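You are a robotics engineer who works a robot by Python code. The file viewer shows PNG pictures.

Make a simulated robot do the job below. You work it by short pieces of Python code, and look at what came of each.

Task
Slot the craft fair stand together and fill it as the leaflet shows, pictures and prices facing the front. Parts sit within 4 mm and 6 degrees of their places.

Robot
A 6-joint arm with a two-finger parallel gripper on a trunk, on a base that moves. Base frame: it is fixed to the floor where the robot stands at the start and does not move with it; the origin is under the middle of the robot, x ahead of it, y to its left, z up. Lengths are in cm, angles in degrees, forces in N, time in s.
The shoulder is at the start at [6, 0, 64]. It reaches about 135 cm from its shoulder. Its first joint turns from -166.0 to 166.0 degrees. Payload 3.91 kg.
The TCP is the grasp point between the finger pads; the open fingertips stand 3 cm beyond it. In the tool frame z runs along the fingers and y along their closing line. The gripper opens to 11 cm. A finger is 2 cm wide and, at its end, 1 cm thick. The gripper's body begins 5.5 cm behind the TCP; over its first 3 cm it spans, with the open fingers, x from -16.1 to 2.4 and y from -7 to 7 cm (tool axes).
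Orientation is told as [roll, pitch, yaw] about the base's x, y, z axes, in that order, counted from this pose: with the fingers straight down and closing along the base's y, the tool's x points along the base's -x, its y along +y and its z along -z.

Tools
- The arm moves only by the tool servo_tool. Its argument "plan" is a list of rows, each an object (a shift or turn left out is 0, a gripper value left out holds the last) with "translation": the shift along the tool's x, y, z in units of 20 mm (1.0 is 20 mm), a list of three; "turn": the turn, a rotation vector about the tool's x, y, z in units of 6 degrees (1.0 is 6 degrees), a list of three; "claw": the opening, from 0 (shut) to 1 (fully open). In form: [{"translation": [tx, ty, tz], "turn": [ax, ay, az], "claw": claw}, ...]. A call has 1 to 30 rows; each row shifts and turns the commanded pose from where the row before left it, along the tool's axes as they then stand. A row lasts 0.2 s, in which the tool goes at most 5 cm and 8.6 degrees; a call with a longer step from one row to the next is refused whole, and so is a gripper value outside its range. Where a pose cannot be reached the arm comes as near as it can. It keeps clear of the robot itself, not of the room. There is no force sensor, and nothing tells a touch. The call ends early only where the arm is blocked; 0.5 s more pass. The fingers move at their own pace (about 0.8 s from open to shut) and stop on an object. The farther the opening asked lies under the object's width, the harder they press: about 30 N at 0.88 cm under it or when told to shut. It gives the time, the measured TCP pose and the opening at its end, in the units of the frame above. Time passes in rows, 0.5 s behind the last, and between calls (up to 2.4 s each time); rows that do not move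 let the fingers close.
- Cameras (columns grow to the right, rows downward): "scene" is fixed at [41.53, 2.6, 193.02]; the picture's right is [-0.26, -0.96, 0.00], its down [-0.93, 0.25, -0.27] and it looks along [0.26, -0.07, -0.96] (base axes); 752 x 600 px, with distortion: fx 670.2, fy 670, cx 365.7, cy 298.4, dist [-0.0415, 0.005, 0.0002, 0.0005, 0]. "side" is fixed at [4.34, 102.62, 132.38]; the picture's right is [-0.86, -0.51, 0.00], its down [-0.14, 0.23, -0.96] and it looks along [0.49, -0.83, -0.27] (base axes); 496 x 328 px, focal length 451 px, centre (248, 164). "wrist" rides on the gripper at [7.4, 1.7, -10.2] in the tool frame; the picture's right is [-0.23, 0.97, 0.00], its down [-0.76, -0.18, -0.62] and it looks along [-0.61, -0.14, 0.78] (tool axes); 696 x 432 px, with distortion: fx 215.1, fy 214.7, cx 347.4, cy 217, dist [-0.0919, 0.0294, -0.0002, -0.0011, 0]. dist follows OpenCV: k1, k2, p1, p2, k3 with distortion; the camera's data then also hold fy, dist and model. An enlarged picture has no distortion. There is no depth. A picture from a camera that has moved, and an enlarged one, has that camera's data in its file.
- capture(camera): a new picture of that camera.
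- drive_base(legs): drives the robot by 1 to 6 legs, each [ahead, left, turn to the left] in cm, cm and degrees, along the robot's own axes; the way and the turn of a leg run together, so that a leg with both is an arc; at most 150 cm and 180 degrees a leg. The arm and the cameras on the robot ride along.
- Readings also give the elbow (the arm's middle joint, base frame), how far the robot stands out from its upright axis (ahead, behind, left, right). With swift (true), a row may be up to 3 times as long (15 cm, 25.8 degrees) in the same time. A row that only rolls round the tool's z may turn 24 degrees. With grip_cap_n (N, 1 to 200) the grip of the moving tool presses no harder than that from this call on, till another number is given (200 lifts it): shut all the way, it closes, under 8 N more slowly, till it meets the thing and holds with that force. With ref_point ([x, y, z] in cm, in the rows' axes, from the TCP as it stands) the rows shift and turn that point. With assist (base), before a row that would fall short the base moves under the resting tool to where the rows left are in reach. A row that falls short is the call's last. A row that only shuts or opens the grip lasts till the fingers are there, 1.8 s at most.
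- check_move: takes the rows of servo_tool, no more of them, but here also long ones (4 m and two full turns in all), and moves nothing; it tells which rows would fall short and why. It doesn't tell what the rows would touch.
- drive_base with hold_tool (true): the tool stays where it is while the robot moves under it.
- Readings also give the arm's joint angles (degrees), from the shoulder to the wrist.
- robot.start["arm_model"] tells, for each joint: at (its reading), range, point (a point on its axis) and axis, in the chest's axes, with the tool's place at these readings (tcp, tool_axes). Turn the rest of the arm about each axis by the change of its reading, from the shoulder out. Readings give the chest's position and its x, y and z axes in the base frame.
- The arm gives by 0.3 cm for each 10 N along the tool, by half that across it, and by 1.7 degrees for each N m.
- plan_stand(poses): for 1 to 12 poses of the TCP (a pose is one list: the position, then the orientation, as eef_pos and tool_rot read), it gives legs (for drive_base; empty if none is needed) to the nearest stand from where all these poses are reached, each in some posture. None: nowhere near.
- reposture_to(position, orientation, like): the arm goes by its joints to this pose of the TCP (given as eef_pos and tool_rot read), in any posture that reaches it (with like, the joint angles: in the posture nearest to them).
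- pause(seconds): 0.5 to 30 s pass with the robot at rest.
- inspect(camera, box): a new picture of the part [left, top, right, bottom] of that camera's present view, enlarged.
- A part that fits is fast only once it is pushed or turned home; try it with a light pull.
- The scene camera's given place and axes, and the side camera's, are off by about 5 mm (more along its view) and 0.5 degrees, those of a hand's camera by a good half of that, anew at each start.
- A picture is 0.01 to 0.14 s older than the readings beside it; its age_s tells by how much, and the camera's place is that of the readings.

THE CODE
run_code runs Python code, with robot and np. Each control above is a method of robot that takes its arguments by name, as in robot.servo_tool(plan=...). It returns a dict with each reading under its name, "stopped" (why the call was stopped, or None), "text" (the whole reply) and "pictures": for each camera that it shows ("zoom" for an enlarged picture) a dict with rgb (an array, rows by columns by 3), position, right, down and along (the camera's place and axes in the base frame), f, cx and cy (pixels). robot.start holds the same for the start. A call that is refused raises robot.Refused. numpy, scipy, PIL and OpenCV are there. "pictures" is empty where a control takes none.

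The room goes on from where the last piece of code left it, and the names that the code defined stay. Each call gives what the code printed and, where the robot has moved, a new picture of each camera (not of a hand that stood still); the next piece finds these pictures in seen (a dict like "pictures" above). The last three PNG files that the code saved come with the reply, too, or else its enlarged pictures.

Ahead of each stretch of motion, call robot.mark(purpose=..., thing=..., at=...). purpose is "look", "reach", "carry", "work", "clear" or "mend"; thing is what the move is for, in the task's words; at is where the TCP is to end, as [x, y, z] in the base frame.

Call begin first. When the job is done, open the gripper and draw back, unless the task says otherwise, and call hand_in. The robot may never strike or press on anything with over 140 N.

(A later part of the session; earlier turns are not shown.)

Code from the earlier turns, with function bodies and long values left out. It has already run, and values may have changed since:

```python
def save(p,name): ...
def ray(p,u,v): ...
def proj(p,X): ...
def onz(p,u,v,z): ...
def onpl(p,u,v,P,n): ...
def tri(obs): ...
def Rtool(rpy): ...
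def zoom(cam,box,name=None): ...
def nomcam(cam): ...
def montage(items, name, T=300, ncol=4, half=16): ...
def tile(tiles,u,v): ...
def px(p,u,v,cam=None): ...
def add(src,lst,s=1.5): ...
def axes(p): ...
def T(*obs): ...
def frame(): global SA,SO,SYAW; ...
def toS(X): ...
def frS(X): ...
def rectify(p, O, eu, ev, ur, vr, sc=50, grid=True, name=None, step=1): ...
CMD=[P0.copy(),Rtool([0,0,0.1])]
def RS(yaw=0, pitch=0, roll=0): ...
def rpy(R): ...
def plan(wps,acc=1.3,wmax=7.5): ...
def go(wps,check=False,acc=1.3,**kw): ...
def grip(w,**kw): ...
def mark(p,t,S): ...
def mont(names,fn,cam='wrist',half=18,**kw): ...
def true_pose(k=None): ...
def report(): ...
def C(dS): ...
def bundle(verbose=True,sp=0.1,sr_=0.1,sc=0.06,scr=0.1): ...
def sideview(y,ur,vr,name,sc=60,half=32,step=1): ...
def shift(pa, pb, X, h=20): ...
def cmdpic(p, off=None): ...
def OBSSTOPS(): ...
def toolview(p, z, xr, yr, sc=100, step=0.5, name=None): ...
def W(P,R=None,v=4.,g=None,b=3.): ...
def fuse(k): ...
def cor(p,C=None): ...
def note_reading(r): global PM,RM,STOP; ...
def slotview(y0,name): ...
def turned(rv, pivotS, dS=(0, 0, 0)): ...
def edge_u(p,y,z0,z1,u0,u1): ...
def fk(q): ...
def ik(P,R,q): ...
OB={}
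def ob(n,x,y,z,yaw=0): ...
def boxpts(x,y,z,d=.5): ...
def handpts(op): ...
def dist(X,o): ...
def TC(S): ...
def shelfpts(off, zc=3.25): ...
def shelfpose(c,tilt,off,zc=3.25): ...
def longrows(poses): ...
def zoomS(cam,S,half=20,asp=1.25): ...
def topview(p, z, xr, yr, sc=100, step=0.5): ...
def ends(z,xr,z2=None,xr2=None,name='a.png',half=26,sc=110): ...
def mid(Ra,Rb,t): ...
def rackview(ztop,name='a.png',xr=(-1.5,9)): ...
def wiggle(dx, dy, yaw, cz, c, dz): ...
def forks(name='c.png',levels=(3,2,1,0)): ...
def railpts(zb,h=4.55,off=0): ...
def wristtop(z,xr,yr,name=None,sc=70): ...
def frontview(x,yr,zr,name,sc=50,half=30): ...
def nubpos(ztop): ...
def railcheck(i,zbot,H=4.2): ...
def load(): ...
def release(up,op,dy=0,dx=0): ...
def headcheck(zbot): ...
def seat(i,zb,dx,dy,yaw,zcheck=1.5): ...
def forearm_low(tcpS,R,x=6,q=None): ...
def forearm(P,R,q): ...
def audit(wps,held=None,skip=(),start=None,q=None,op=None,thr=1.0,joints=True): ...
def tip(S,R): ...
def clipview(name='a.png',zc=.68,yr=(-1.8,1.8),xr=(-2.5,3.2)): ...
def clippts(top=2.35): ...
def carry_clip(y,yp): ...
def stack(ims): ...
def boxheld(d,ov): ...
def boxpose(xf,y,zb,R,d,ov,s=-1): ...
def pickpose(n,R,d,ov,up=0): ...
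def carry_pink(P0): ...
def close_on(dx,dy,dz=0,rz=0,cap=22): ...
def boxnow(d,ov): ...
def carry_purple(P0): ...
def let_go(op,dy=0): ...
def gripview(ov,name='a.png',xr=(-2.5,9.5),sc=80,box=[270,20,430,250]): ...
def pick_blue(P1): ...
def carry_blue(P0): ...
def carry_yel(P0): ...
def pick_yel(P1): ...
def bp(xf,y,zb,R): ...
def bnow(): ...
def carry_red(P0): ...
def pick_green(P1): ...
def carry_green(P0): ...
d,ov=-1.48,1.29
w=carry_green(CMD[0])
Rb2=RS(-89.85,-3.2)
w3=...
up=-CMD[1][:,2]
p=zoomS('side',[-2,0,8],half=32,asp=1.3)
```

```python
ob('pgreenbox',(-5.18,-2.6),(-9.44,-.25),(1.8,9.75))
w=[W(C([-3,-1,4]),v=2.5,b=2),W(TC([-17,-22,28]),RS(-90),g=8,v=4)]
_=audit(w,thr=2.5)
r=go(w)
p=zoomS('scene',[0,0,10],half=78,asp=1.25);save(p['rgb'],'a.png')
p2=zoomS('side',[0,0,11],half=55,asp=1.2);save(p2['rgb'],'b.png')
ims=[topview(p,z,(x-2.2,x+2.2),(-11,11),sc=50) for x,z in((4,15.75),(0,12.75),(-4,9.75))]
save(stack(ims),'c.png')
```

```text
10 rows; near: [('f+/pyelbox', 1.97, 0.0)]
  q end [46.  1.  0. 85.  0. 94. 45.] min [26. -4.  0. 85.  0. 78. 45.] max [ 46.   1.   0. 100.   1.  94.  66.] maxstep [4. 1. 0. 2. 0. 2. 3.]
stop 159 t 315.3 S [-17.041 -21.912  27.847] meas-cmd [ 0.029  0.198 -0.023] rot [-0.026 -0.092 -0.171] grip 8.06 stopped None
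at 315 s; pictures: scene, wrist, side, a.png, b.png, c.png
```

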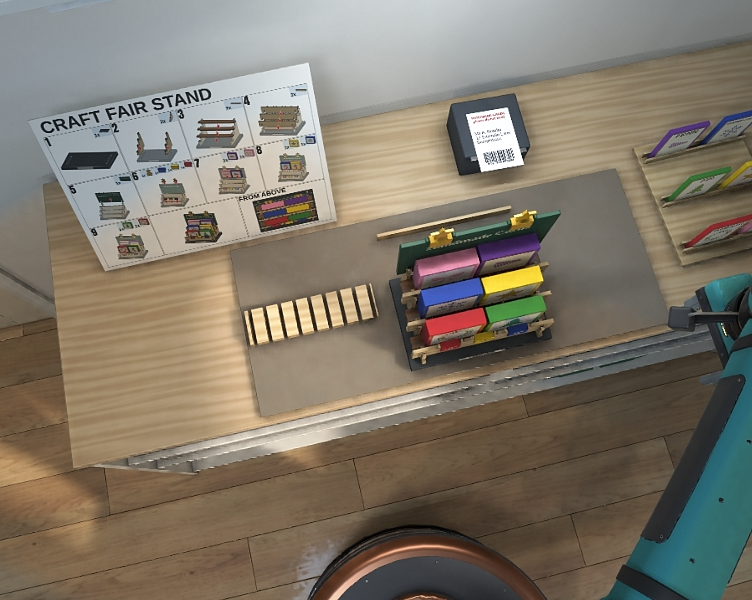

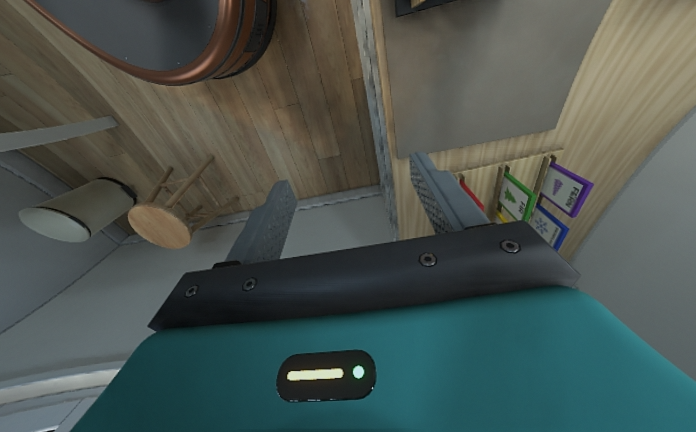

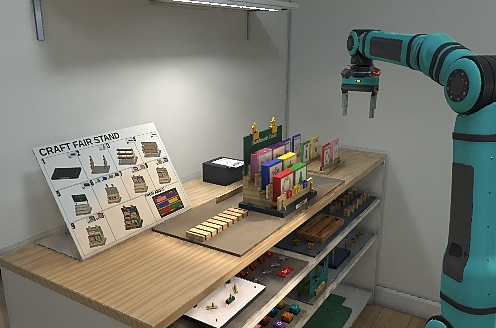

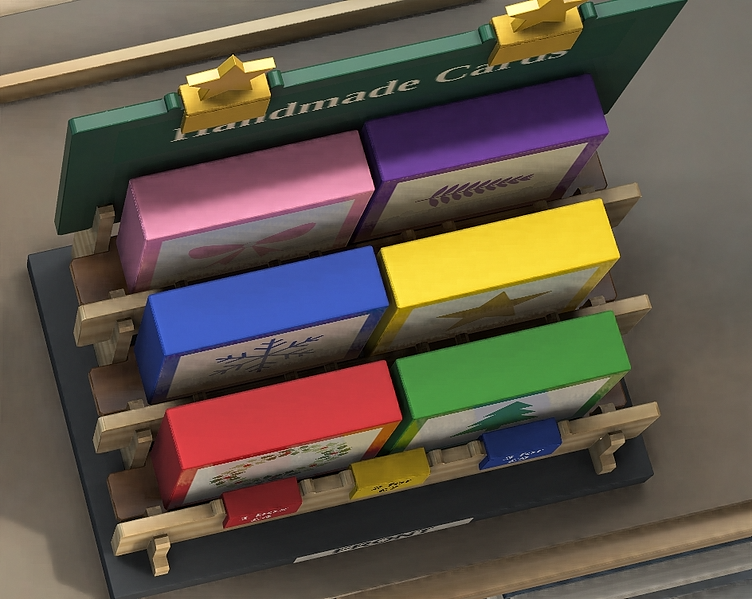

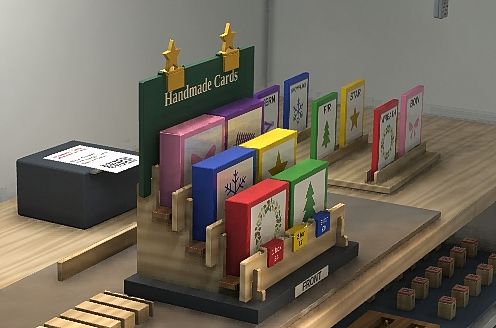

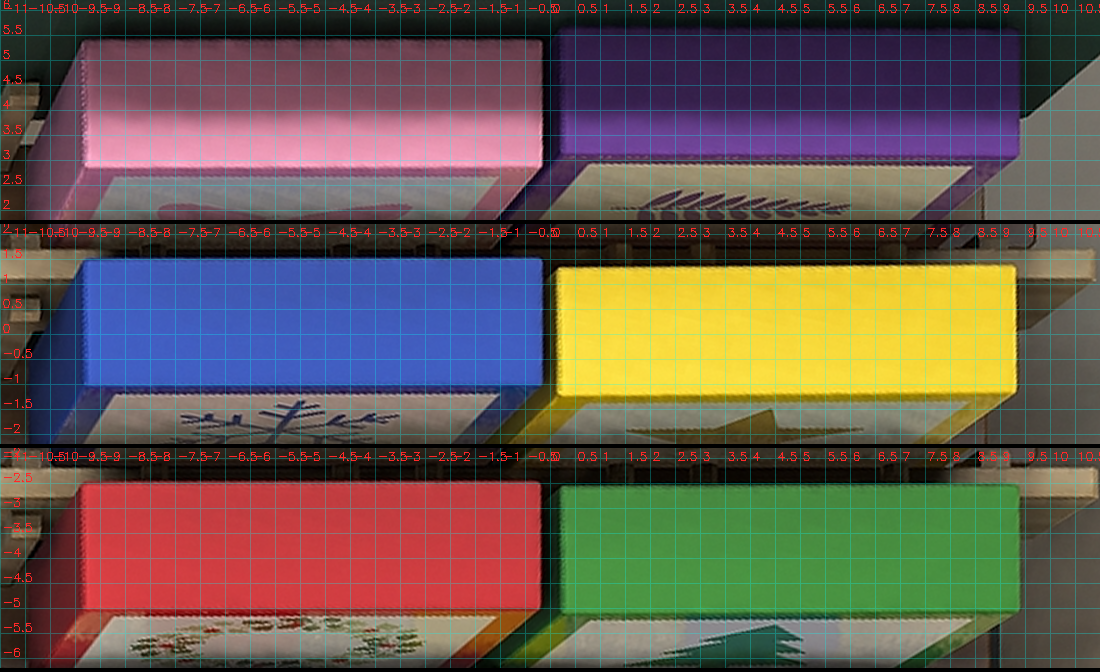

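Request:
hand_in()

```text
Handed in.
```

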